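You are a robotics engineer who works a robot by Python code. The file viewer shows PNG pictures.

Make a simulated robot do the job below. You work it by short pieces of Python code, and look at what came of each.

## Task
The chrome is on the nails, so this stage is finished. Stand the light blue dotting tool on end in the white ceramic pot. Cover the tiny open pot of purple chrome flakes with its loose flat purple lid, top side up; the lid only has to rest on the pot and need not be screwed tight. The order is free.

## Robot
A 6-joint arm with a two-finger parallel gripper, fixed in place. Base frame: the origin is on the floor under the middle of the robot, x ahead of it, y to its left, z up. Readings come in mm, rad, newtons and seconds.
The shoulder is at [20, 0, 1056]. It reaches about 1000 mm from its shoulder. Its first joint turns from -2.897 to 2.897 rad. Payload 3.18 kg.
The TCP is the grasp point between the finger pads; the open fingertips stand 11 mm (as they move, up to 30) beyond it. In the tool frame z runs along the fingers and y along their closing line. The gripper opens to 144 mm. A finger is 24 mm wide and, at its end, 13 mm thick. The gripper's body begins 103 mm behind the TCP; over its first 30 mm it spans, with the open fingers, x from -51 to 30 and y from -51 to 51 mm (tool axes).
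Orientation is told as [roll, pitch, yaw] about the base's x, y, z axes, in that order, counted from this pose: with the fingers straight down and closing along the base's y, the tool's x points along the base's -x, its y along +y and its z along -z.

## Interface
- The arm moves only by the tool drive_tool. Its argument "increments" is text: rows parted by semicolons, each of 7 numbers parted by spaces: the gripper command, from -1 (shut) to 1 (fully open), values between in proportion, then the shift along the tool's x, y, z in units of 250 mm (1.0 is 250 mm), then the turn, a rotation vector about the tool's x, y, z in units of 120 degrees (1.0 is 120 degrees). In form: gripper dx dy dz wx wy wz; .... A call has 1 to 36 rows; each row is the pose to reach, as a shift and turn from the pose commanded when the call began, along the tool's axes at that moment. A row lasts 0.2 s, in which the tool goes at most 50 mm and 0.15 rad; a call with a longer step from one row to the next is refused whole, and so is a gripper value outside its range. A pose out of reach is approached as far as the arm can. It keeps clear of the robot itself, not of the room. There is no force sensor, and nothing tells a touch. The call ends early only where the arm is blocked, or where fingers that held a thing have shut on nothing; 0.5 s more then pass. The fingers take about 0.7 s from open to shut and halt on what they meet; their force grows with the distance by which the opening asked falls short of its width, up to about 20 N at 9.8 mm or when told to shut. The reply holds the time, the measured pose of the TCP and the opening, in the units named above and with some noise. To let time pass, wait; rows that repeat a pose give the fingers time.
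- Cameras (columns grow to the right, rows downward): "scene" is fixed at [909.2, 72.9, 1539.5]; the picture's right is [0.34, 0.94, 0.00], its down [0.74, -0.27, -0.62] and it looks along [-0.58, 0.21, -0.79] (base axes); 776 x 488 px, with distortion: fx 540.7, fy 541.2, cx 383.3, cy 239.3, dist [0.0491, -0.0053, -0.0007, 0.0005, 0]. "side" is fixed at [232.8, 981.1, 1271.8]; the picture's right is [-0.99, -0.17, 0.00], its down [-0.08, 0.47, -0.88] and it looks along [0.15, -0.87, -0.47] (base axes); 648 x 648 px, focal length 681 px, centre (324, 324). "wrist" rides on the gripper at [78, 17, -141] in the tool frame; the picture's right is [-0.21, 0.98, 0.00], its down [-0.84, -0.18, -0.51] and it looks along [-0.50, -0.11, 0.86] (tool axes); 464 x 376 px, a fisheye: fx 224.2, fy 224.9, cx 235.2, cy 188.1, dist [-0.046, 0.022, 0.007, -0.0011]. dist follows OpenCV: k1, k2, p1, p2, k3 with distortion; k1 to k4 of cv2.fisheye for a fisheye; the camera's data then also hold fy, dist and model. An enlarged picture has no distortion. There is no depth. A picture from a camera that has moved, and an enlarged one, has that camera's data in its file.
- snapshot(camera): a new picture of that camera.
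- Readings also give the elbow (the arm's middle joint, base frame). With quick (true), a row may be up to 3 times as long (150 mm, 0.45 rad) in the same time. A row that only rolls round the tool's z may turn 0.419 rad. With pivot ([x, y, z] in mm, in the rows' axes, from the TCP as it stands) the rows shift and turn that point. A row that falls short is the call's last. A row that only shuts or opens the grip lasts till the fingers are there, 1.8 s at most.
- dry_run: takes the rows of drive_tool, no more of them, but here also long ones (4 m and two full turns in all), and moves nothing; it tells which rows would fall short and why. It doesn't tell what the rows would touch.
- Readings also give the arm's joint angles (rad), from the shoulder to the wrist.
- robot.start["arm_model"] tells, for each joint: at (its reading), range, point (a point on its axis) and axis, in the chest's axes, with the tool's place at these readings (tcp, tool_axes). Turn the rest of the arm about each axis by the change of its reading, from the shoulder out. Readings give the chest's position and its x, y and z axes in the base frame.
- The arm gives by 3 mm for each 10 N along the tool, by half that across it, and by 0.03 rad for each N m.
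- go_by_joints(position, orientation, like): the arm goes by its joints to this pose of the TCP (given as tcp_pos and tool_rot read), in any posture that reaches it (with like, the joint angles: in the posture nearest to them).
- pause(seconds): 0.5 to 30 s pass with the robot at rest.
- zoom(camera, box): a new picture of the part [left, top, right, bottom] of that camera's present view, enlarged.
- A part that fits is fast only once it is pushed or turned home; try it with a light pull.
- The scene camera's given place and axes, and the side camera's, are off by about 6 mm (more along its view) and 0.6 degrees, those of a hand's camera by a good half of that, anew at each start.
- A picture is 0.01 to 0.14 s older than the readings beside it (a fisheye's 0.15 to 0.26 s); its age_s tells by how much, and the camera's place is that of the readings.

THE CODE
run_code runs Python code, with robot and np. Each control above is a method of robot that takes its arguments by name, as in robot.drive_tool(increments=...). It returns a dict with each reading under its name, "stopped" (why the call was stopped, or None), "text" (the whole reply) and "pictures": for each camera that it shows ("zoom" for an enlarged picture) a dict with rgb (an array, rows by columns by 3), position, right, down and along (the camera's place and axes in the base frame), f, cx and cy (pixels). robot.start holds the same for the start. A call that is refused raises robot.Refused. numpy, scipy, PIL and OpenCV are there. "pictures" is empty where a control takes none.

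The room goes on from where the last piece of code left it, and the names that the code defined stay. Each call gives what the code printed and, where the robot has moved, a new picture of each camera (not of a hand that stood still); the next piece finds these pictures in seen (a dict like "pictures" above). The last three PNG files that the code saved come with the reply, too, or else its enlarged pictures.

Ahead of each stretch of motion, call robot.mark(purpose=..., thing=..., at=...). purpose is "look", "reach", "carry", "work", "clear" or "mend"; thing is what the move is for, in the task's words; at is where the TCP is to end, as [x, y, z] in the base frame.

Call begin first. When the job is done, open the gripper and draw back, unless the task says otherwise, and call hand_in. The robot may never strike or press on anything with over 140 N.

Request:
begin()

```text
The code runs in /workdir/runs/start0.
time: 0.0
tcp_pos: [428.7, 87.9, 956.2]
tool_rot: [0.0, 0.0, 0.001]
gripper_width: 143.6
joint angles: [-0.209, 0.281, 0.0, 2.039, 0.0, 0.822, 0.209]
elbow: [164.5, 30.8, 1422.9]
chest position: [0.9, -0.4, 1055.9]
chest axes: [[1.0, 0.0, 0.0], [0.0, 1.0, 0.0], [0.0, 0.0, 1.0]]
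at 0 s; pictures: scene, wrist, side
```

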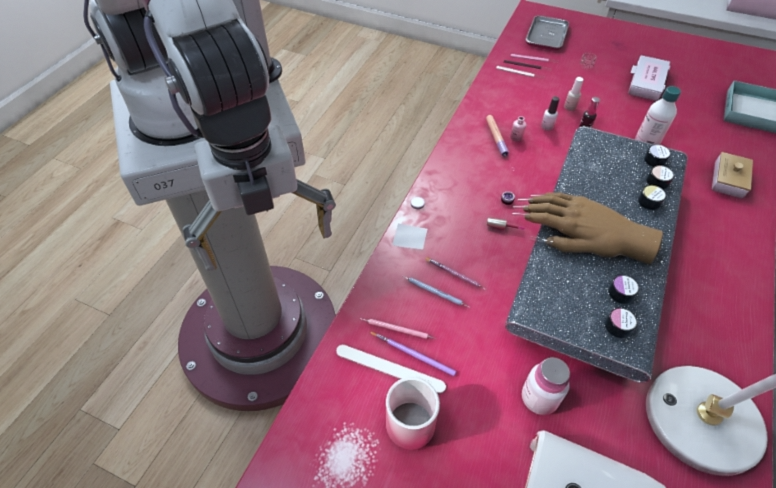

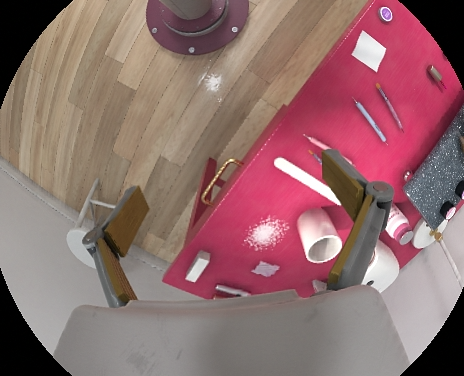

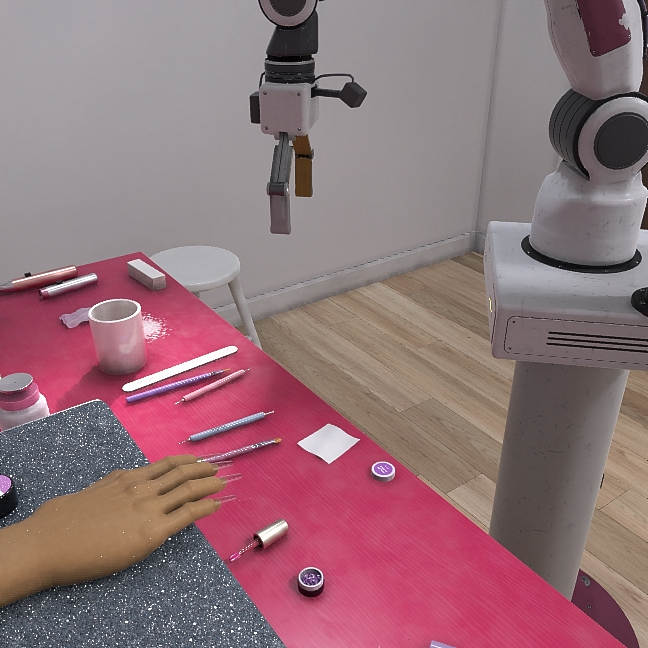

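```python
print(robot.start.keys()); print(robot.start['arm_model'])
for k,v in robot.start['pictures'].items(): print(k,{a:b for a,b in v.items() if a!='rgb'})
from PIL import Image
Z={}
def zoom(name,cam,box):
    r=robot.zoom(camera=cam,box=box); p=r['pictures']['zoom']; Z[name]=p
    Image.fromarray(p['rgb']).save(name+'.png'); print(name,p['rgb'].shape,{a:b for a,b in p.items() if a!='rgb'}); return p
zoom('s_lid','side',[353,441,413,501]);zoom('s_pot','side',[281,551,341,611]);zoom('s_tool','side',[170,372,280,482]);
```

```text
dict_keys(['stopped', 'text', 'time', 'tcp_pos', 'tool_rot', 'gripper_width', 'joint angles', 'elbow', 'chest position', 'chest axes', 'pictures', 'arm_model'])
{'at': [-0.20979, 0.2817, 0.0, 2.03802, 0.00017, 0.82188, 0.20944], 'range': [[-2.86234, 2.86234], [-1.46608, 2.05949], [0.0, 0.0], [0.03491, 2.56563], [-2.86234, 2.86234], [-2.00713, 0.95993], [-3.00197, 3.00197]], 'point': [[20.0, 0.0, -168.4], [20.0, 0.0, 0.0], [52.1, 6.8, 113.4], [162.9, 30.4, 367.3], [265.6, 52.3, 322.0], [429.5, 87.2, 166.2], [429.5, 87.2, 96.2]], 'axis': [[0.0, 0.0, -1.0], [-0.2082, 0.9781, 0.0], [0.0, 0.0, 0.0], [-0.2082, 0.9781, 0.0], [0.7164, 0.1525, -0.6809], [-0.2081, 0.9781, 0.0001], [0.0, 0.0001, -1.0]], 'slides': [False, False, False, False, False, False, False], 'tcp': [429.5, 87.2, -99.8], 'tool_axes': [[-1.0, -0.0002, 0.0], [-0.0002, 1.0, 0.0001], [0.0, 0.0001, -1.0]]}
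scene {'position': array([ 909.2,   72.9, 1539.5]), 'right': array([0.3406, 0.9402, 0.    ]), 'down': array([ 0.7403, -0.2682, -0.6164]), 'along': array([-0.5796,  0.21  , -0.7874]), 'f': 540.7, 'cx': 383.3, 'cy': 239.3, 'fy': 541.2, 'dist': array([ 0.0491, -0.0053, -0.0007,  0.0005,  0.    ]), 'model': 'radial', 'age_s': 0.017}
wrist {'position': array([ 349.6,  101.8, 1097.6]), 'right': array([ 2.091e-01,  9.779e-01, -1.000e-04]), 'down': array([ 0.8421, -0.18  ,  0.5084]), 'along': array([ 0.4971, -0.1064, -0.8611]), 'f': 224.2, 'cx': 235.2, 'cy': 188.1, 'fy': 224.9, 'dist': array([-0.046 ,  0.022 ,  0.007 , -0.0011]), 'model': 'fisheye', 'age_s': 0.208}
side {'position': array([ 232.8,  981.1, 1271.8]), 'right': array([-0.9856, -0.1688,  0.    ]), 'down': array([-0.0798,  0.466 , -0.8812]), 'along': array([ 0.1488, -0.8685, -0.4728]), 'f': 680.8, 'cx': 324.0, 'cy': 324.0, 'age_s': 0.044}
s_lid (648, 648, 3) {'position': array([ 232.8,  981.1, 1271.8]), 'right': array([-0.9856, -0.1688,  0.    ]), 'down': array([-0.0798,  0.466 , -0.8812]), 'along': array([ 0.1488, -0.8685, -0.4728]), 'f': 7352.3, 'cx': -313.2, 'cy': -1263.6, 'age_s': 0.044}
s_pot (648, 648, 3) {'position': array([ 232.8,  981.1, 1271.8]), 'right': array([-0.9856, -0.1688,  0.    ]), 'down': array([-0.0798,  0.466 , -0.8812]), 'along': array([ 0.1488, -0.8685, -0.4728]), 'f': 7352.3, 'cx': 464.4, 'cy': -2451.6, 'age_s': 0.044}
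s_tool (648, 648, 3) {'position': array([ 232.8,  981.1, 1271.8]), 'right': array([-0.9856, -0.1688,  0.    ]), 'down': array([-0.0798,  0.466 , -0.8812]), 'along': array([ 0.1488, -0.8685, -0.4728]), 'f': 4010.3, 'cx': 907.2, 'cy': -282.8, 'age_s': 0.044}
at 0 s; pictures: s_lid.png, s_pot.png, s_tool.png
```

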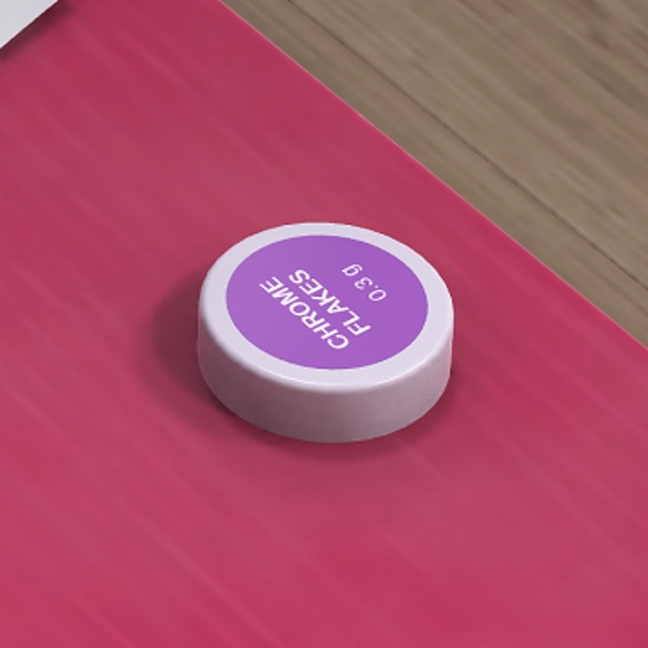

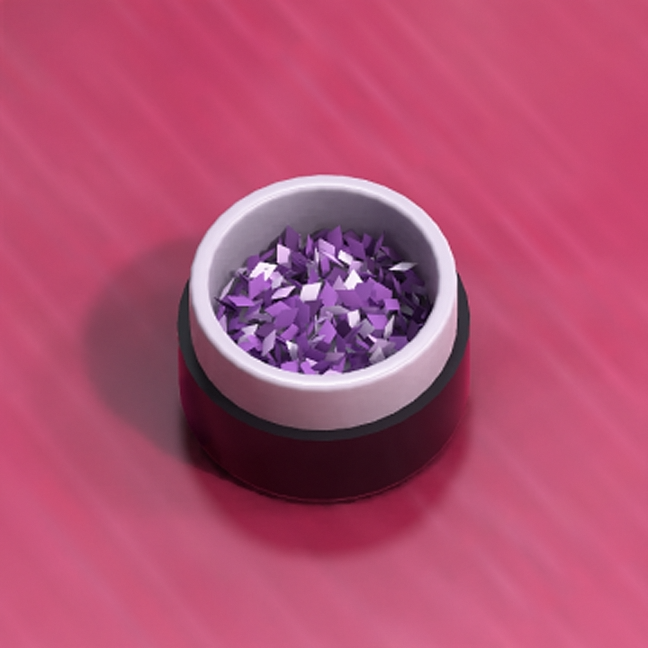

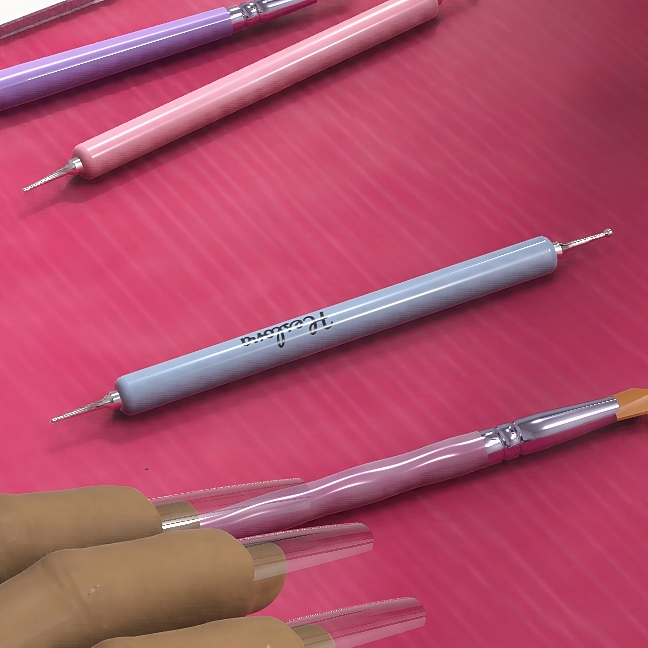

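```python
zoom('c_lid','scene',[387,173,447,233]);zoom('c_pot','scene',[478,168,538,228]);zoom('c_tool','scene',[390,240,490,340]);
```

```text
c_lid (487, 776, 3) {'position': array([ 909.2,   72.9, 1539.5]), 'right': array([0.3406, 0.9402, 0.    ]), 'down': array([ 0.7403, -0.2682, -0.6164]), 'along': array([-0.5796,  0.21  , -0.7874]), 'f': 4402.2, 'cx': 113.9, 'cy': 538.6, 'age_s': 0.017}
c_pot (487, 776, 3) {'position': array([ 909.2,   72.9, 1539.5]), 'right': array([0.3406, 0.9402, 0.    ]), 'down': array([ 0.7403, -0.2682, -0.6164]), 'along': array([-0.5796,  0.21  , -0.7874]), 'f': 4408.2, 'cx': -625.0, 'cy': 578.8, 'age_s': 0.017}
c_tool (487, 776, 3) {'position': array([ 909.2,   72.9, 1539.5]), 'right': array([0.3406, 0.9402, 0.    ]), 'down': array([ 0.7403, -0.2682, -0.6164]), 'along': array([-0.5796,  0.21  , -0.7874]), 'f': 2642.0, 'cx': 111.4, 'cy': -3.7, 'age_s': 0.017}
at 0 s; pictures: c_lid.png, c_pot.png, c_tool.png
```

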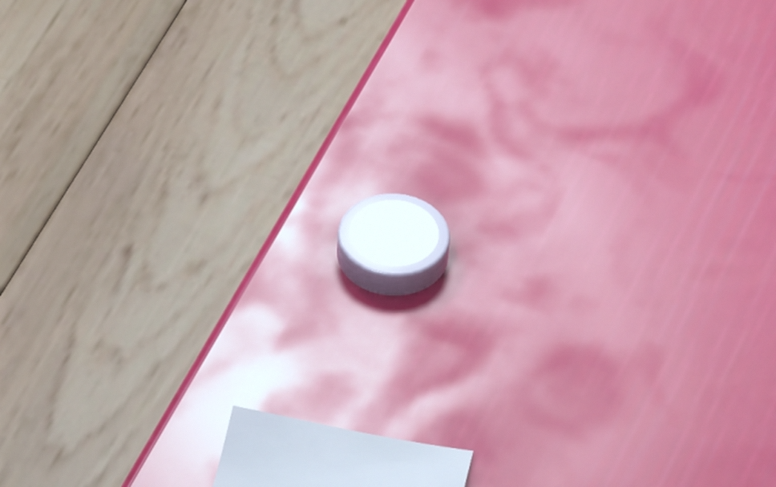

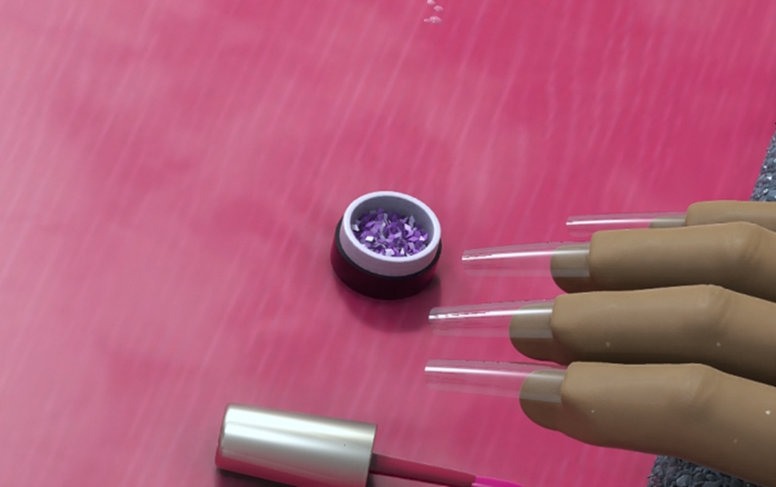

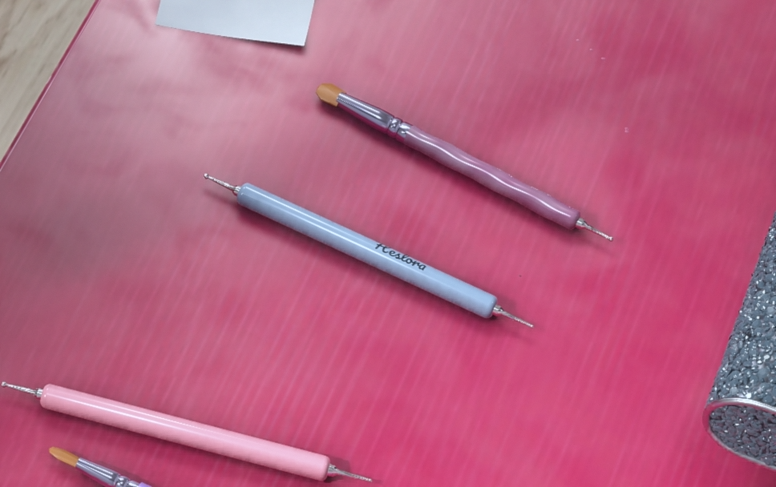

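```python
zoom('c_cup','scene',[362,363,462,463]);zoom('s_cup','side',[68,286,168,386]);zoom('w_all','wrist',[270,0,464,194]);
```

```text
c_cup (487, 776, 3) {'position': array([ 909.2,   72.9, 1539.5]), 'right': array([0.3406, 0.9402, 0.    ]), 'down': array([ 0.7403, -0.2682, -0.6164]), 'along': array([-0.5796,  0.21  , -0.7874]), 'f': 2670.5, 'cx': 247.0, 'cy': -608.5, 'age_s': 0.017}
s_cup (648, 648, 3) {'position': array([ 232.8,  981.1, 1271.8]), 'right': array([-0.9856, -0.1688,  0.    ]), 'down': array([-0.0798,  0.466 , -0.8812]), 'along': array([ 0.1488, -0.8685, -0.4728]), 'f': 4411.4, 'cx': 1658.9, 'cy': 246.2, 'age_s': 0.044}
w_all (464, 464, 3) {'position': array([ 349.6,  101.8, 1097.6]), 'right': array([ 2.091e-01,  9.779e-01, -1.000e-04]), 'down': array([ 0.8421, -0.18  ,  0.5084]), 'along': array([ 0.4971, -0.1064, -0.8611]), 'f': 212.1, 'cx': 9.1, 'cy': 454.6, 'age_s': 0.208}
at 0 s; pictures: c_cup.png, s_cup.png, w_all.png
```

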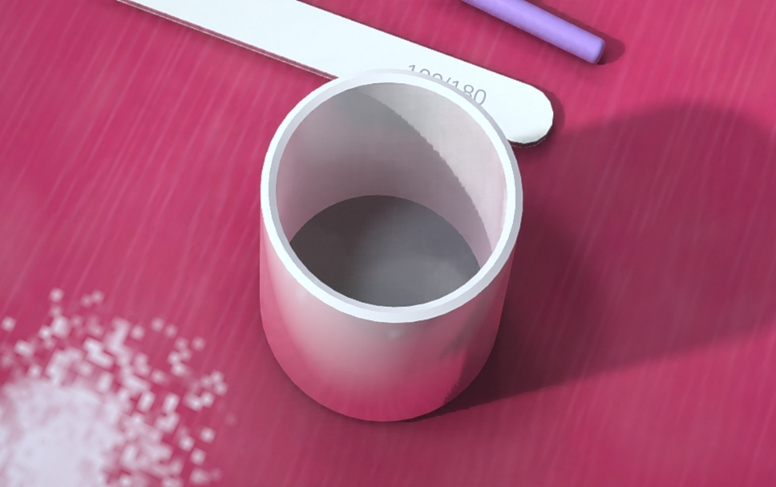

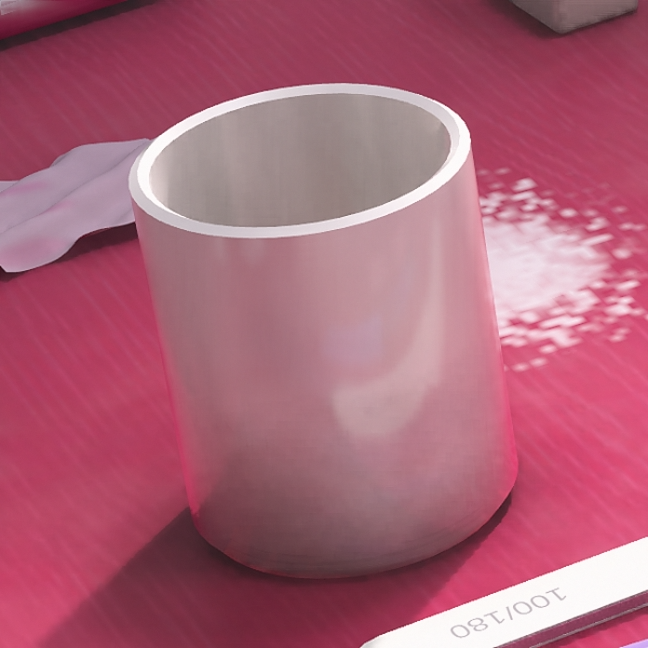

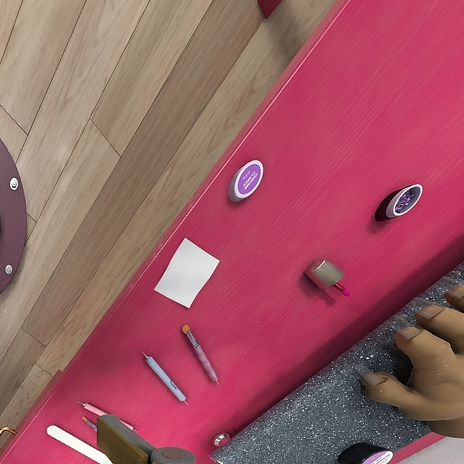

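```python
def ray(p,u,v):
    d=p['along']+p['right']*(u-p['cx'])/p['f']+p['down']*(v-p['cy'])/p.get('fy',p['f'])
    return np.array(p['position']),d/np.linalg.norm(d)
def tri(*obs):
    A=np.zeros((3,3));b=np.zeros(3);R=[]
    for n,u,v in obs:
        o,d=ray(Z[n],u,v);M=np.eye(3)-np.outer(d,d);A+=M;b+=M@o;R.append((o,M))
    x=np.linalg.solve(A,b);return x.round(1),[round(float(np.linalg.norm(M@(x-o))),1) for o,M in R]
def onz(n,u,v,z):
    o,d=ray(Z[n],u,v);return o+d*(z-o[2])/d[2]
def proj(p,X):
    q=np.array(X)-p['position'];z=q@p['along']
    return np.stack([p['cx']+p['f']*(q@p['right'])/z,p['cy']+p.get('fy',p['f'])*(q@p['down'])/z],-1)
print('lid',tri(('s_lid',327,302),('c_lid',394,234)))
print('pot',tri(('s_pot',324,281),('c_pot',391.5,227)))
print('toolA',tri(('s_tool',609,232),('c_tool',206,176)))
print('toolB',tri(('s_tool',53,421),('c_tool',532,325)))
print('pinkB',tri(('s_tool',24,190),('c_tool',371,480)))
print('cup',tri(('s_cup',300,160),('c_cup',391.5,195)))
zoom('w_lid','wrist',[362,0,412,44]);zoom('w_tool','wrist',[335,80,415,160]);zoom('w_cup','wrist',[280,195,360,275]);
```

```text
lid (array([269.6, 374.5, 759.6]), [1.5, 1.5])
pot (array([320.7, 543.1, 764.7]), [0.6, 0.6])
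toolA (array([419.9, 284.6, 757.8]), [1.9, 1.9])
toolB (array([516.1, 367.4, 758. ]), [1.4, 1.4])
pinkB (array([551.3, 291.7, 758.6]), [1.9, 1.9])
cup (array([664.1, 201.2, 840.4]), [2.2, 2.2])
w_lid (464, 464, 3) {'position': array([ 349.6,  101.8, 1097.6]), 'right': array([ 2.091e-01,  9.779e-01, -1.000e-04]), 'down': array([ 0.8421, -0.18  ,  0.5084]), 'along': array([ 0.4971, -0.1064, -0.8611]), 'f': 341.8, 'cx': -269.2, 'cy': 732.8, 'age_s': 0.208}
w_tool (464, 464, 3) {'position': array([ 349.6,  101.8, 1097.6]), 'right': array([ 2.091e-01,  9.779e-01, -1.000e-04]), 'down': array([ 0.8421, -0.18  ,  0.5084]), 'along': array([ 0.4971, -0.1064, -0.8611]), 'f': 642.4, 'cx': -311.7, 'cy': 507.9, 'age_s': 0.208}
w_cup (464, 464, 3) {'position': array([ 349.6,  101.8, 1097.6]), 'right': array([ 2.091e-01,  9.779e-01, -1.000e-04]), 'down': array([ 0.8421, -0.18  ,  0.5084]), 'along': array([ 0.4971, -0.1064, -0.8611]), 'f': 979.6, 'cx': -198.7, 'cy': -13.4, 'age_s': 0.208}
at 0 s; pictures: w_lid.png, w_tool.png, w_cup.png
```

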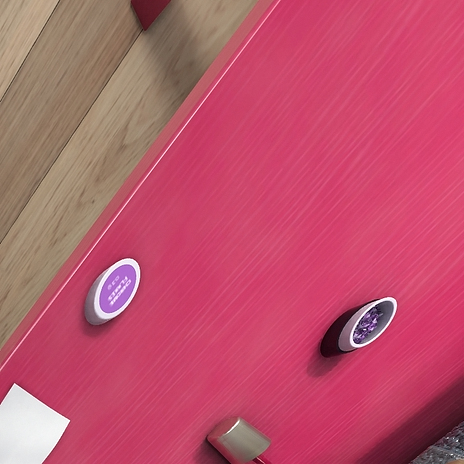

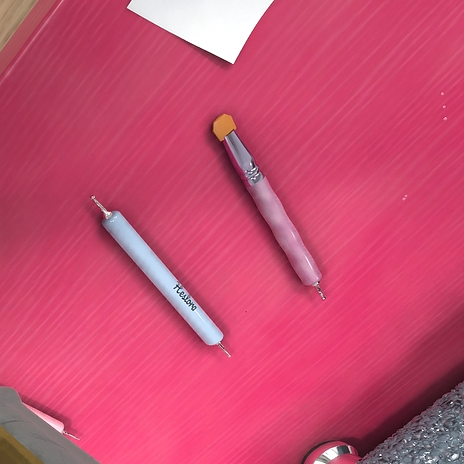

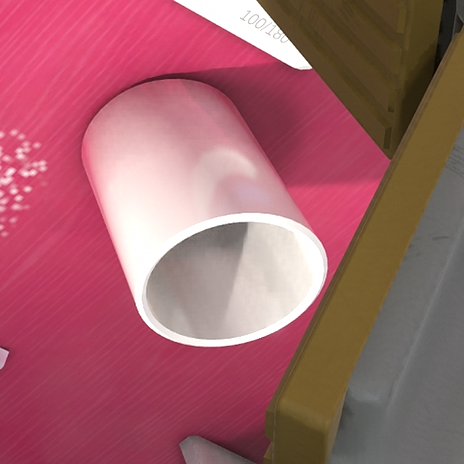

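```python
zoom('s_grip','side',[230,120,350,240]);zoom('c_grip','scene',[170,160,350,280]);zoom('w_grip','wrist',[300,130,400,230]);
print('lid',tri(('s_lid',327,302),('c_lid',394,234),('w_lid',118,288)))
print('pot',tri(('s_pot',324,281),('c_pot',391.5,227),('w_lid',373.5,322)))
print('toolA',tri(('s_tool',609,232),('c_tool',206,176),('w_tool',93,197)))
print('toolB',tri(('s_tool',53,421),('c_tool',532,325),('w_tool',229.5,356)))
print('cup',tri(('s_cup',300,160),('c_cup',391.5,195),('w_cup',232,280)))
```

```text
s_grip (648, 648, 3) {'position': array([ 232.8,  981.1, 1271.8]), 'right': array([-0.9856, -0.1688,  0.    ]), 'down': array([-0.0798,  0.466 , -0.8812]), 'along': array([ 0.1488, -0.8685, -0.4728]), 'f': 3676.1, 'cx': 507.6, 'cy': 1101.6, 'age_s': 0.044}
c_grip (487, 776, 3) {'position': array([ 909.2,   72.9, 1539.5]), 'right': array([0.3406, 0.9402, 0.    ]), 'down': array([ 0.7403, -0.2682, -0.6164]), 'along': array([-0.5796,  0.21  , -0.7874]), 'f': 2201.1, 'cx': 886.6, 'cy': 321.9, 'age_s': 0.017}
w_grip (464, 464, 3) {'position': array([ 349.6,  101.8, 1097.6]), 'right': array([ 2.091e-01,  9.779e-01, -1.000e-04]), 'down': array([ 0.8421, -0.18  ,  0.5084]), 'along': array([ 0.4971, -0.1064, -0.8611]), 'f': 701.9, 'cx': -209.9, 'cy': 266.2, 'age_s': 0.208}
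lid (array([269.6, 374.9, 760.1]), [1.5, 1.6, 0.6])
pot (array([321.2, 542.9, 764.6]), [1.0, 0.4, 0.9])
toolA (array([419. , 284.9, 757.5]), [1.7, 2.4, 1.4])
toolB (array([515.5, 367. , 756.8]), [1.3, 1.9, 1.4])
cup (array([662.7, 201.4, 837.8]), [3.3, 2.8, 3.1])
at 0 s; pictures: s_grip.png, c_grip.png, w_grip.png
```

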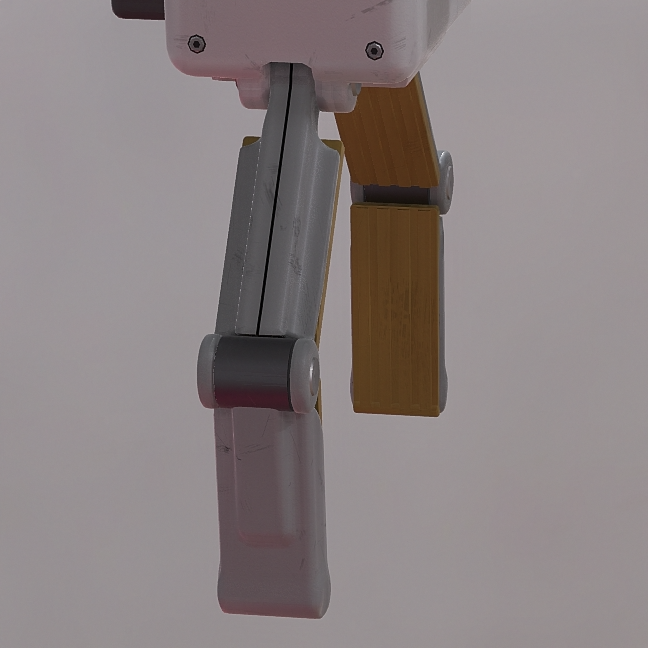

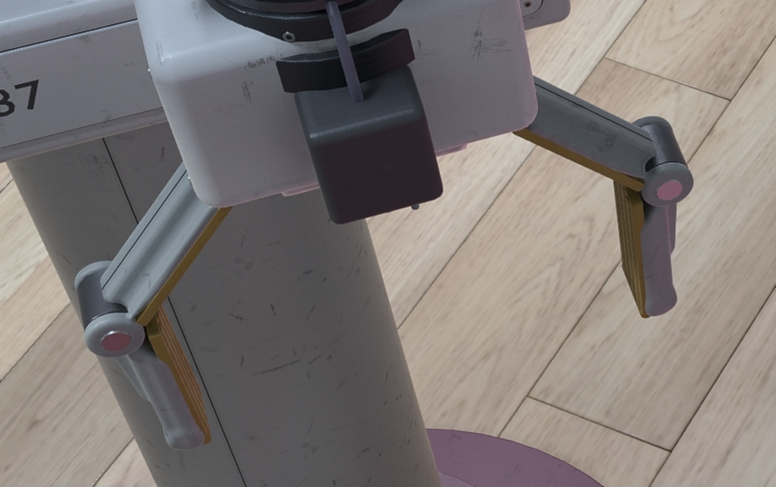

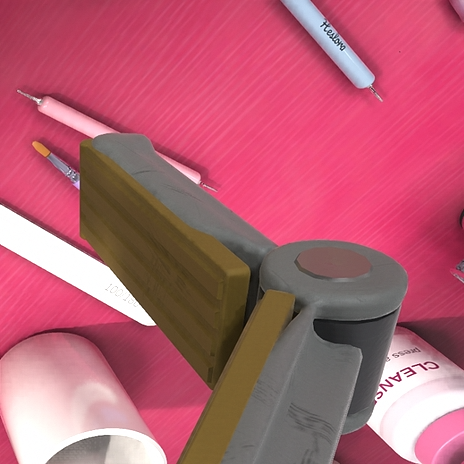

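```python
for i in range(3):
    r=robot.snapshot(camera='wrist'); print({k:v for k,v in r.items() if k!='pictures'}); print({a:b for a,b in r['pictures']['wrist'].items() if a!='rgb'})
T=np.array([429.5,87.2,956.2])
for sx in(-1,1):
  for sy in (-1,1):
    X=T+[sx*11,sy*71.8,-11]
    print(sx,sy,proj(Z['s_grip'],X).round(),proj(Z['c_grip'],X).round(),proj(Z['w_grip'],X).round())
print('nails',tri(('s_tool',424,612),('c_pot',567,222)),tri(('s_tool',372,537),('c_pot',462,262)),tri(('s_tool',305,490),('c_pot',429,322)))
print(robot.dry_run(increments='0 0.6 1.1 0.4 0 0 -0.75')['text'])
```

```text
{'stopped': None, 'text': 'taken', 'taken': ''}
{'position': array([ 349.6,  101.8, 1097.6]), 'right': array([ 2.091e-01,  9.779e-01, -1.000e-04]), 'down': array([ 0.8421, -0.18  ,  0.5084]), 'along': array([ 0.4971, -0.1064, -0.8611]), 'f': 224.2, 'cx': 235.2, 'cy': 188.1, 'fy': 224.9, 'dist': array([-0.046 ,  0.022 ,  0.007 , -0.0011]), 'model': 'fisheye', 'age_s': 0.208}
{'stopped': None, 'text': 'taken', 'taken': ''}
{'position': array([ 349.6,  101.8, 1097.6]), 'right': array([ 2.091e-01,  9.779e-01, -1.000e-04]), 'down': array([ 0.8421, -0.18  ,  0.5084]), 'along': array([ 0.4971, -0.1064, -0.8611]), 'f': 224.2, 'cx': 235.2, 'cy': 188.1, 'fy': 224.9, 'dist': array([-0.046 ,  0.022 ,  0.007 , -0.0011]), 'model': 'fisheye', 'age_s': 0.208}
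{'stopped': None, 'text': 'taken', 'taken': ''}
{'position': array([ 349.6,  101.8, 1097.6]), 'right': array([ 2.091e-01,  9.779e-01, -1.000e-04]), 'down': array([ 0.8421, -0.18  ,  0.5084]), 'along': array([ 0.4971, -0.1064, -0.8611]), 'f': 224.2, 'cx': 235.2, 'cy': 188.1, 'fy': 224.9, 'dist': array([-0.046 ,  0.022 ,  0.007 , -0.0011]), 'model': 'fisheye', 'age_s': 0.208}
-1 -1 [436. 464.] [229. 377.] [-491.  250.]
-1 1 [326. 650.] [640. 265.] [100. 135.]
1 -1 [358. 460.] [240. 427.] [-457.  321.]
1 1 [238. 644.] [658. 311.] [ 99. 220.]
nails (array([393.5, 522.2, 854.1]), [6.8, 6.8]) (array([402.1, 499.1, 852.7]), [0.2, 0.2]) (array([415.5, 486.2, 851.2]), [2.1, 2.1])
every row is in reach
at 0 s; pictures: scene, wrist, side
```

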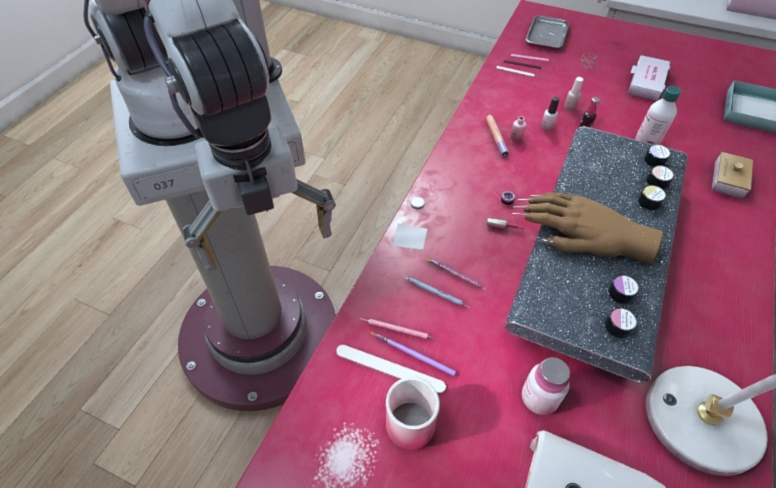

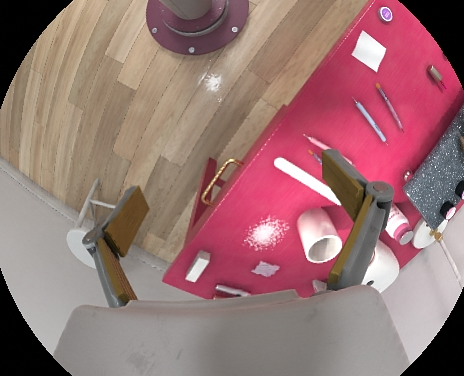

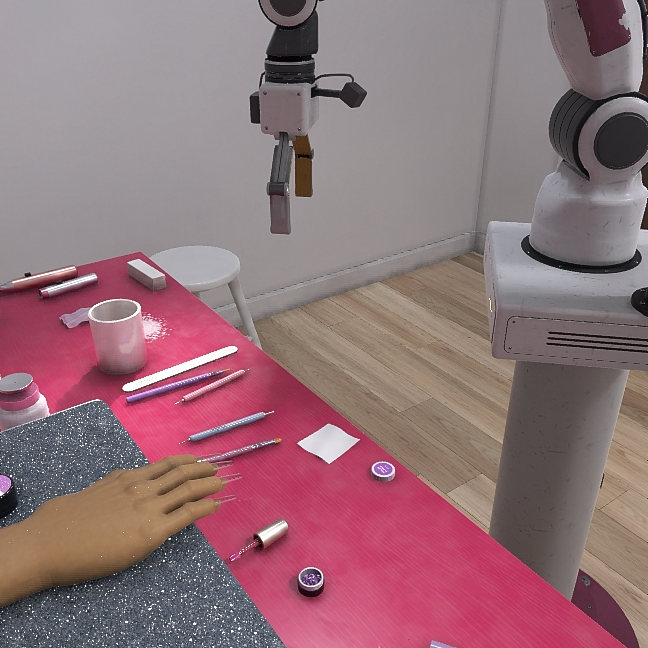

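```python
from scipy.spatial.transform import Rotation as Rot
from scipy.optimize import least_squares
R0=np.diag([-1.,1,-1])
def Rrpy(r): return Rot.from_euler('xyz',r).as_matrix()@R0
def axes(p): return np.stack([p['right'],p['down'],p['along']],1)
poses={0:(np.array([429.5,87.2,956.2]),R0.copy())}
shot={n:0 for n in Z}
sp=robot.start['pictures']
Wp=np.array([79,15.8,-141.2]); WR=R0.T@Rot.from_matrix(axes(sp['wrist'])).as_matrix()
OBS=[] # (point, picture,u,v)
def add(pt,*o):
    for n,u,v in o: OBS.append((pt,n,u,v))
add('lid',('s_lid',327,302),('c_lid',394,234),('w_lid',118,288))
add('pot',('s_pot',324,281),('c_pot',391.5,227),('w_lid',373.5,322))
add('A',('s_tool',609,232),('c_tool',206,176),('w_tool',93,197))
add('B',('s_tool',53,421),('c_tool',532,325),('w_tool',229.5,356))
add('pinkB',('s_tool',24,190),('c_tool',371,480),('w_tool',78,438))
add('cup',('s_cup',300,160),('c_cup',391.5,195),('w_cup',232,280))
FOBS=[('s_grip',1,-1,438,415),('s_grip',-1,-1,354,412),('c_grip',-1,-1,211,442),('c_grip',-1,1,642,317),('w_grip',1,1,80,140),('w_grip',-1,1,80,238)]
width={0:143.6}; extid={0:0}
def camof(n,c,pp):
    p=dict(Z[n]); k={'s':0,'c':1,'w':2}[n[0]]; d=c[k]
    if k<2:
        A=Rot.from_rotvec(d[3:]).as_matrix()@Rot.from_matrix(axes(p)).as_matrix(); o=p['position']+d[:3]
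    else:
        P,R=pp[shot[n]]; A=R@Rot.from_rotvec(d[3:]).as_matrix()@WR; o=P+R@(Wp+d[:3])
    p.update(position=o,right=A[:,0],down=A[:,1],along=A[:,2]); return p
def BA(verbose=True):
    global CAM,PP,PTS,EXT,HW
    names=sorted({o[0] for o in OBS}); ks=sorted(poses); ne=max(extid.values())+1
    X0=[tri(*[o[1:] for o in OBS if o[0]==n])[0] for n in names]
    def un(x):
        c=x[:18].reshape(3,6); i=18; d=x[i:i+6*len(ks)].reshape(-1,6); i+=6*len(ks)
        pp={k:(poses[k][0]+d[j,:3],Rot.from_rotvec(d[j,3:]).as_matrix()@poses[k][1]) for j,k in enumerate(ks)}
        e=x[i:i+ne]; i+=ne; dw=x[i:i+ne]; i+=ne; hw=x[i]; i+=1
        return c,d,pp,e,dw,hw,dict(zip(names,x[i:].reshape(-1,3)))
    def res(x,show=False):
        c,d,pp,e,dw,hw,pts=un(x); r=[]; C={n:camof(n,c,pp) for n in {o[1] for o in OBS}|{o[0] for o in FOBS}}
        def ob(lbl,n,X,u,v):
            p=C[n]; dist=(X-p['position'])@p['along']; s=np.hypot(1.0,(0.6 if lbl=='cup' else 0.2)*p['f']/dist); q=(proj(p,X)-[u,v]); r.extend(q/s)
            if show: print(lbl,n,(q*dist/p['f']).round(2))
        for pt,n,u,v in OBS: ob(pt,n,pts[pt],u,v)
        for n,sx,sy,u,v in FOBS:
            k=shot[n];P,R=pp[k]; ob('f%d%d'%(sx,sy),n,P+R@[sx*hw,sy*(width[k]+dw[extid[k]])/2,e[extid[k]]],u,v)
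        r.extend((c[:2,:3]/4).ravel()); r.extend((c[:2,3:]/0.007).ravel()); r.extend(c[2,:3]/2.2); r.extend(c[2,3:]/0.004)
        r.extend((d[:,:3]/0.5).ravel()); r.extend((d[:,3:]/0.002).ravel()); r.append((e[0]-11)/1); r.extend(dw/1.0); r.append((hw-12)/1)
        r.append((pts['A'][2]-pts['B'][2])/0.2); r.append((pts['A'][2]-pts['pinkB'][2])/0.5)
        return np.array(r)
    x0=np.r_[np.zeros(18+6*len(ks)),[11]+[28]*(ne-1),np.zeros(ne),12,np.ravel(X0)]
    s=least_squares(res,x0,x_scale='jac'); res(s.x,verbose)
    CAM,d,PP,EXT,dw,HW,PTS=un(s.x); sd=np.sqrt(np.diag(np.linalg.inv(s.jac.T@s.jac)))[-3*len(names):].reshape(-1,3)
    print('cost',s.cost,'ext',EXT.round(1),'dw',dw.round(1),'hw',HW); print(CAM.round(4)); print(d.round(4))
    for n,q in zip(names,sd): print(n,PTS[n].round(1),q.round(1))
np.set_printoptions(suppress=True,linewidth=150)
BA()
zoom('s_rest','side',[0,380,260,640]);zoom('c_rest','scene',[470,170,670,350]);zoom('w_grip2','wrist',[90,160,190,260]);
```

```text
lid s_lid [0.04 0.  ]
lid c_lid [ 0.01 -0.07]
lid w_lid [-0.    0.38]
pot s_pot [-0.04  0.01]
pot c_pot [-0.03 -0.08]
pot w_lid [-0.12 -0.06]
A s_tool [-0.06 -0.02]
A c_tool [ 0.02 -0.03]
A w_tool [-0.08 -0.16]
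B s_tool [ 0.03 -0.08]
B c_tool [0.07 0.28]
B w_tool [ 0.2  -0.44]
pinkB s_tool [0.05 0.03]
pinkB c_tool [-0.16  0.12]
pinkB w_tool [0.47 0.17]
cup s_cup [-0.26  0.23]
cup c_cup [ 0.13 -0.49]
cup w_cup [-0.55  0.25]
f1-1 s_grip [0.38 0.2 ]
f-1-1 s_grip [-0.33 -0.19]
f-1-1 c_grip [ 0.3  -0.24]
f-11 c_grip [-0.22  0.3 ]
f11 w_grip [0.03 0.31]
f-11 w_grip [ 0.04 -0.37]
cost 16.86977197865534 ext [9.9] dw [1.9] hw 12.263210559914361
[[ 0.9293  2.9647 -1.5974  0.0095 -0.0013 -0.0026]
 [-3.4503  3.6302 -6.9825 -0.0003  0.0037 -0.0097]
 [ 1.043   4.9073  2.5151 -0.0019 -0.0007 -0.0028]]
[[ 0.0394 -0.103   0.1341  0.0003 -0.0005  0.0009]]
A [417.5 293.5 752.4] [0.9 1.  1.4]
B [514.3 375.1 752.4] [1.1 1.2 1.4]
cup [660.6 208.6 833.5] [1.1 1.  1.4]
lid [268.2 384.3 755.3] [1.2 1.3 1.5]
pinkB [548.8 299.3 752.4] [1.  1.  1.4]
pot [320.4 551.7 760.9] [1.4 1.7 1.7]
s_rest (648, 648, 3) {'position': array([ 232.8,  981.1, 1271.8]), 'right': array([-0.9856, -0.1688,  0.    ]), 'down': array([-0.0798,  0.466 , -0.8812]), 'along': array([ 0.1488, -0.8685, -0.4728]), 'f': 1696.7, 'cx': 807.5, 'cy': -139.6, 'age_s': 0.044}
c_rest (487, 776, 3) {'position': array([ 909.2,   72.9, 1539.5]), 'right': array([0.3406, 0.9402, 0.    ]), 'down': array([ 0.7403, -0.2682, -0.6164]), 'along': array([-0.5796,  0.21  , -0.7874]), 'f': 1470.1, 'cx': -114.0, 'cy': 187.6, 'age_s': 0.017}
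w_grip2 (464, 464, 3) {'position': array([ 349.6,  101.8, 1097.6]), 'right': array([ 0.2091,  0.9779, -0.0001]), 'down': array([ 0.8421, -0.18  ,  0.5084]), 'along': array([ 0.4971, -0.1064, -0.8611]), 'f': 766.9, 'cx': 621.5, 'cy': 136.0, 'age_s': 0.208}
at 0 s; pictures: s_rest.png, c_rest.png, w_grip2.png
```

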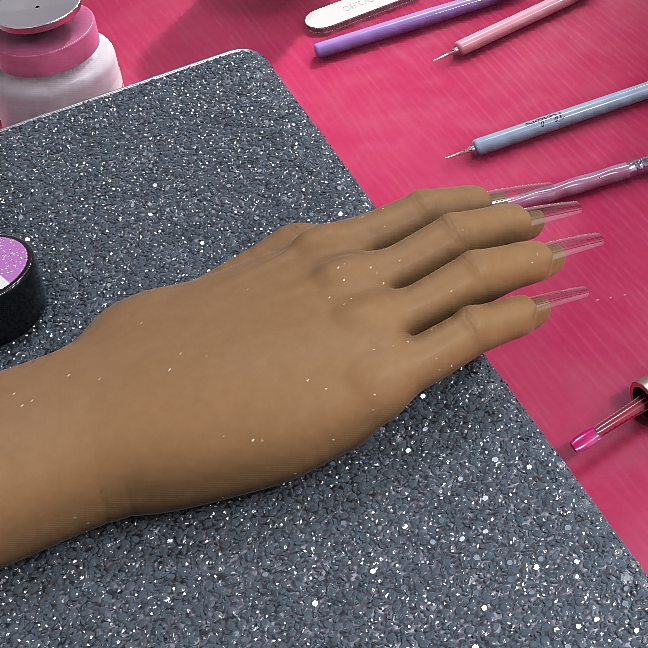

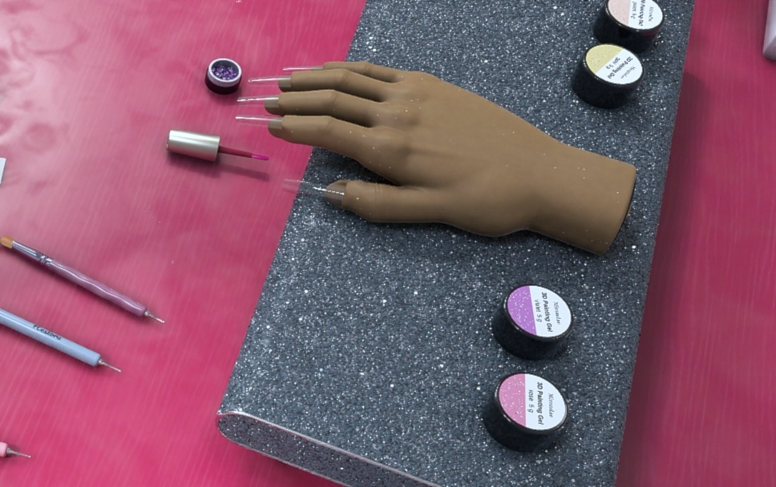

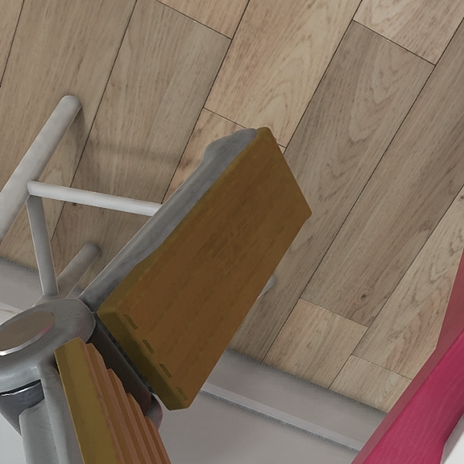

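```python
for n in Z: shot.setdefault(n,0)
FOBS+=[('w_grip2',1,-1,269,127),('w_grip2',-1,-1,312,213)]
Wp=np.array([78,17,-141.])
BA()
def tric(*obs):
    A=np.zeros((3,3));b=np.zeros(3);R=[]
    for n,u,v in obs:
        o,d=ray(camof(n,CAM,PP),u,v);M=np.eye(3)-np.outer(d,d);A+=M;b+=M@o;R.append((o,M))
    x=np.linalg.solve(A,b);return x.round(2),[round(float(np.linalg.norm(M@(x-o))),2) for o,M in R]
print('rest corner',tric(('s_rest',250,50),('c_rest',228,412)))
print('pinky',tric(('s_rest',588,292),('c_rest',283,70)),'ring',tric(('s_rest',603,238),('c_rest',249,82)),'mid',tric(('s_rest',580,206),('c_rest',237,101)),'index',tric(('s_rest',552,186),('c_rest',236,120)))
Pc,Rc=poses[0][0].copy(),poses[0][1].copy(); Gc=144.
def Ry(psi,phi=0): return Rot.from_euler('z',psi,degrees=True).as_matrix()@Rot.from_euler('y',-phi,degrees=True).as_matrix()@R0
def rows(path):
    out=[]
    for P,R,g in path:
        d=Rc.T@(np.array(P)-Pc)/250; w=Rot.from_matrix(Rc.T@R).as_rotvec()/np.radians(120)
        out.append(' '.join('%.6f'%v for v in [np.clip(g/72-1,-1,1),*d,*w]))
    return '; '.join(out)
AM=robot.start['arm_model']
def FK(q):
    P=np.array(AM['tcp'],float);R=np.array(AM['tool_axes']).T
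    for i in reversed(range(7)):
        a=np.array(AM['axis'][i],float)
        if not a.any(): continue
        M=Rot.from_rotvec(a/np.linalg.norm(a)*(q[i]-AM['at'][i])).as_matrix();o=np.array(AM['point'][i]);P=o+M@(P-o);R=M@R
    return P+[0,0,1056],R
def drive(path):
    global Pc,Rc,Gc,last
    last=robot.drive_tool(increments=rows(path)); Pc,Rc,Gc=np.array(path[-1][0],float),path[-1][1],path[-1][2]
    print(last['text']); print('stopped',last['stopped'],'cmd',Pc.round(2),'fk',FK(last['joint angles'])[0].round(1)); return last
def sm(t): t=np.clip(t,0,1); return t*t*(3-2*t)
def bez(ctrl,R1,g1,n,rw=(0,1),gw=(0,1)):
    from math import comb
    C=np.array([Pc]+[np.array(c,float) for c in ctrl]);m=len(C)-1;tt=np.linspace(0,1,400)
    B=sum(comb(m,i)*((1-tt)**(m-i)*tt**i)[:,None]*C[i] for i in range(m+1));s=np.r_[0,np.cumsum(np.linalg.norm(np.diff(B,axis=0),axis=1))]
    w=Rot.from_matrix(Rc.T@R1).as_rotvec();out=[]
    for k in range(1,n+1):
        t=k/n;P=np.array([np.interp(sm(t)*s[-1],s,B[:,j]) for j in range(3)])
        out.append((P,Rc@Rot.from_rotvec(w*sm((t-rw[0])/(rw[1]-rw[0]))).as_matrix(),Gc+(g1-Gc)*np.clip((t-gw[0])/(gw[1]-gw[0]),0,1)))
    return out
def check(path):
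    q=[(Pc,Rc,Gc)]+path
    print('max step',max(np.linalg.norm(a[0]-b[0]) for a,b in zip(q,q[1:])),max(Rot.from_matrix(a[1].T@b[1]).magnitude() for a,b in zip(q,q[1:])), robot.dry_run(increments=rows(path))['text'])
L=PTS['lid']
path=bez([[370,260,950],[L[0],L[1],900],[L[0],L[1],818]],Ry(85),44,17);check(path)
```

```text
lid s_lid [-0.    0.01]
lid c_lid [-0.02 -0.06]
lid w_lid [-0.02  0.15]
pot s_pot [-0.  0.]
pot c_pot [-0.   -0.03]
pot w_lid [-0.04  0.04]
A s_tool [-0.11 -0.01]
A c_tool [ 0.03 -0.03]
A w_tool [-0.17 -0.29]
B s_tool [ 0.03 -0.09]
B c_tool [0.05 0.24]
B w_tool [ 0.24 -0.34]
pinkB s_tool [0.04 0.06]
pinkB c_tool [-0.16  0.06]
pinkB w_tool [0.37 0.28]
cup s_cup [-0.2   0.38]
cup c_cup [ 0.24 -0.61]
cup w_cup [-0.73  0.48]
f1-1 s_grip [0.28 0.17]
f-1-1 s_grip [-0.18 -0.23]
f-1-1 c_grip [ 0.2  -0.21]
f-11 c_grip [-0.16  0.31]
f11 w_grip [0.01 0.26]
f-11 w_grip [-0.02 -0.48]
f1-1 w_grip2 [-0.07 -0.01]
f-1-1 w_grip2 [0.21 0.15]
cost 17.346151424511866 ext [9.8] dw [2.] hw 12.137955287210708
[[ 0.7645  3.2056 -2.3947  0.0085 -0.0008 -0.0023]
 [-4.3045  4.3634 -6.3927 -0.0008  0.0025 -0.0088]
 [ 1.1631  4.0713  3.0017 -0.0012  0.0004 -0.0051]]
[[ 0.0553 -0.1183  0.1373  0.0009 -0.0003  0.0007]]
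A [417.4 293.4 752.3] [0.9 1.  1.4]
B [514.  375.1 752.3] [1.  1.2 1.4]
cup [660.2 209.  833.3] [1.1 0.9 1.4]
lid [268. 384. 755.] [1.1 1.3 1.5]
pinkB [548.5 299.4 752.3] [1.  1.  1.4]
pot [320.1 551.5 760.5] [1.3 1.7 1.6]
rest corner (array([593.02, 393.96, 819.74]), [0.96, 0.96])
pinky (array([390.53, 539.61, 836.8 ]), [0.14, 0.14]) ring (array([392.76, 512.84, 838.45]), [0.65, 0.65]) mid (array([405.67, 497.36, 839.51]), [0.12, 0.12]) index (array([419.69, 488.63, 840.18]), [0.33, 0.33])
max step 34.495426111981956 0.13074871386047482 every row is in reach
at 0 s; pictures: scene, wrist, side
```

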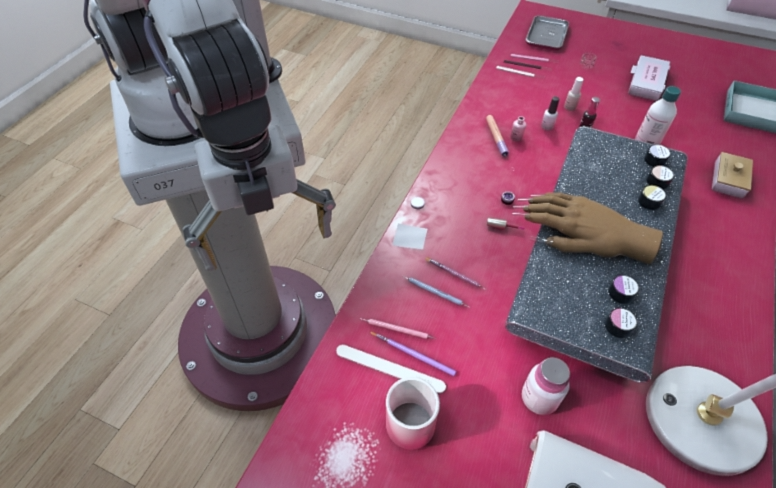

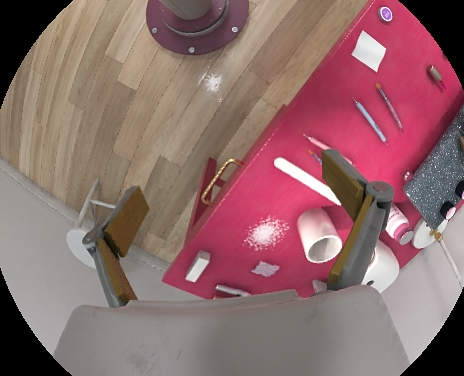

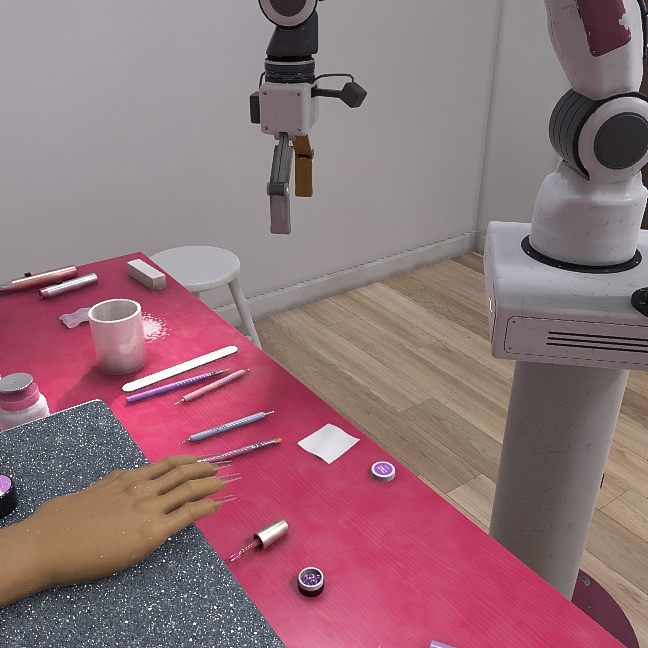

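```python
robot.mark(purpose='reach',thing='flat purple lid',at=[268,384,778])
path=bez([[370,260,950],[268,384,900],[268,384,810]],Ry(85),44,17)
drive(path)
K=1; poses[K]=(Pc.copy(),Rc.copy()); width[K]=last['gripper_width']; extid[K]=1
import cv2
def pix(cam,X):
    p=dict(last['pictures'][cam]) if cam in last['pictures'] else dict(robot.snapshot(camera=cam)['pictures'][cam])
    n={'side':'s','scene':'c','wrist':'w'}[cam]+'_tmp'; Z[n]=p; shot[n]=K; p=camof(n,CAM,{K:(Pc,Rc)})
    q=axes(p).T@(np.array(X,float)-p['position'])
    if cam=='wrist':
        r=np.hypot(q[0],q[1]);th=np.arctan2(r,q[2]);k=p['dist'];td=th*(1+k[0]*th**2+k[1]*th**4+k[2]*th**6+k[3]*th**8);xy=q[:2]/r*td
    else:
        xy=q[:2]/q[2]
        if cam=='scene': r2=xy@xy;xy=xy*(1+p['dist'][0]*r2+p['dist'][1]*r2*r2)
    return np.array([p['cx'],p['cy']])+xy*p['f']
def zat(name,X,h):
    cam={'s':'side','c':'scene','w':'wrist'}[name[0]];u,v=pix(cam,X)
    p=robot.zoom(camera=cam,box=[int(u-h),int(v-h),int(u-h)+2*h,int(v-h)+2*h])['pictures']['zoom'];Z[name]=p;shot[name]=K;Image.fromarray(p['rgb']).save(name+'.png')
zat('s1',[268,384,775],54);zat('c1',[268,384,775],40);zat('w1',[268,384,770],48)
print(Rc.T@(Z['w1']['position']-Pc))
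```

```text
time: 3.9
tcp_pos: [268.1, 383.3, 810.6]
tool_rot: [-0.006, -0.002, 1.485]
gripper_width: 44.0
joint angles: [-0.998, 0.623, 0.0, 2.018, -0.007, 0.496, -0.478]
elbow: [160.3, 220.8, 1352.3]
joints allow a turn about the tool's z of: [3.491, -2.443]
chest position: [0.9, -0.4, 1055.9]
chest axes: [[1.0, 0.0, 0.0], [0.0, 1.0, 0.0], [0.0, 0.0, 1.0]]
stopped None cmd [268. 384. 810.] fk [268.4 383.5 810.3]
[  79.64797878   17.72567279 -140.8       ]
at 4 s; pictures: scene, wrist, side, s1.png, c1.png, w1.png
```

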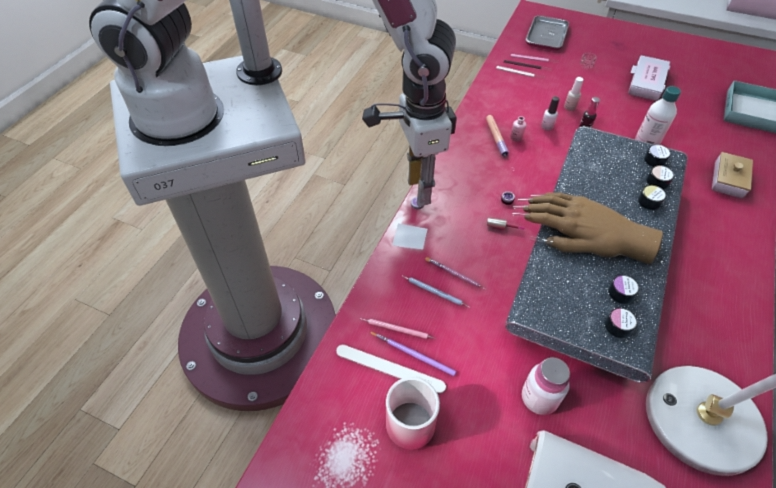

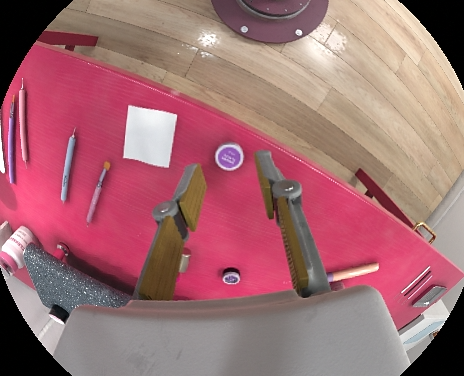

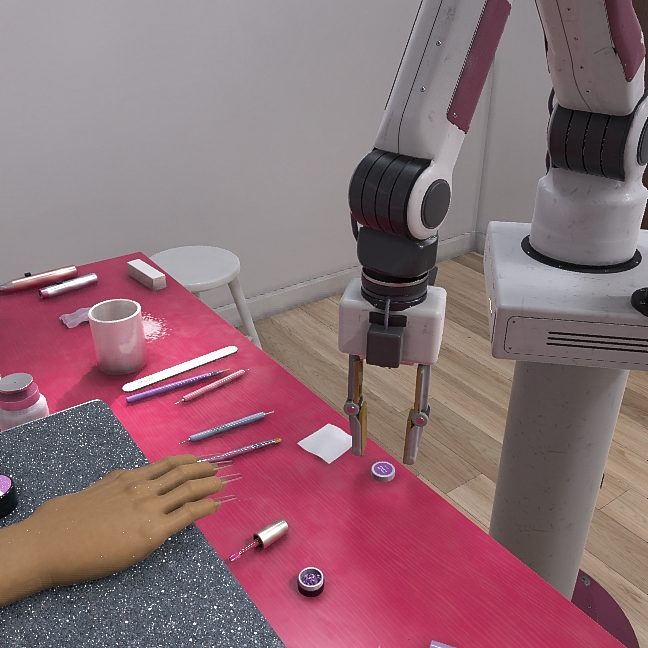

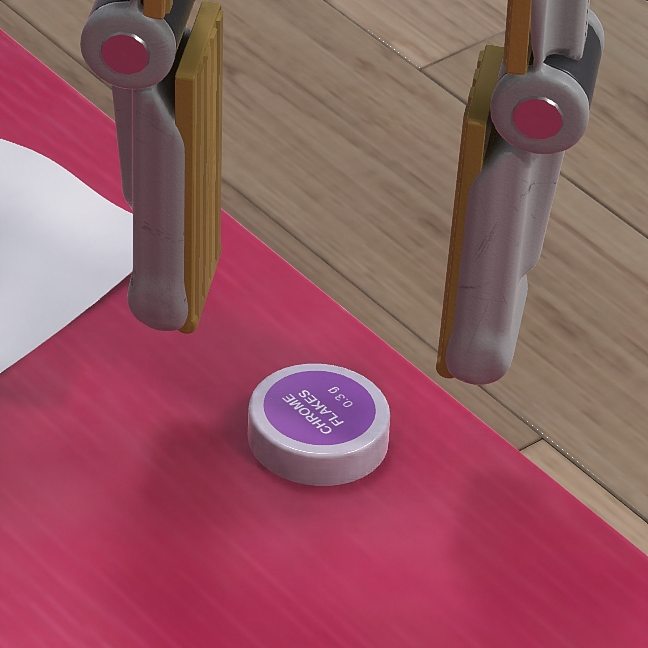

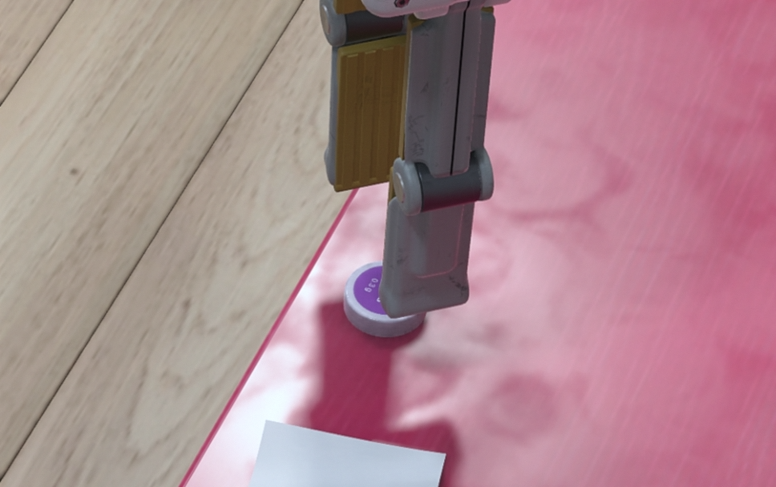

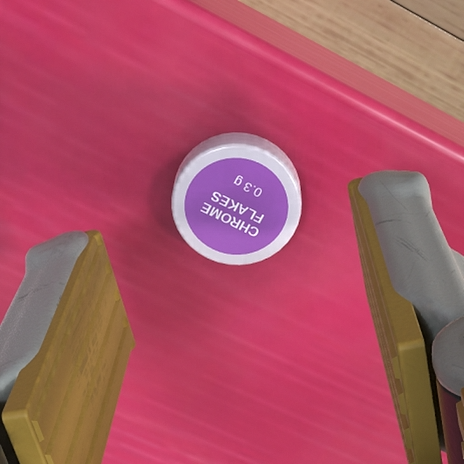

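```python
zat('w1pot',PTS['pot'],30);zat('w1tool',(PTS['A']+PTS['B'])/2,50);zat('w1f',[268,384,790],60)
```

```text
at 4 s; pictures: w1pot.png, w1tool.png, w1f.png
```

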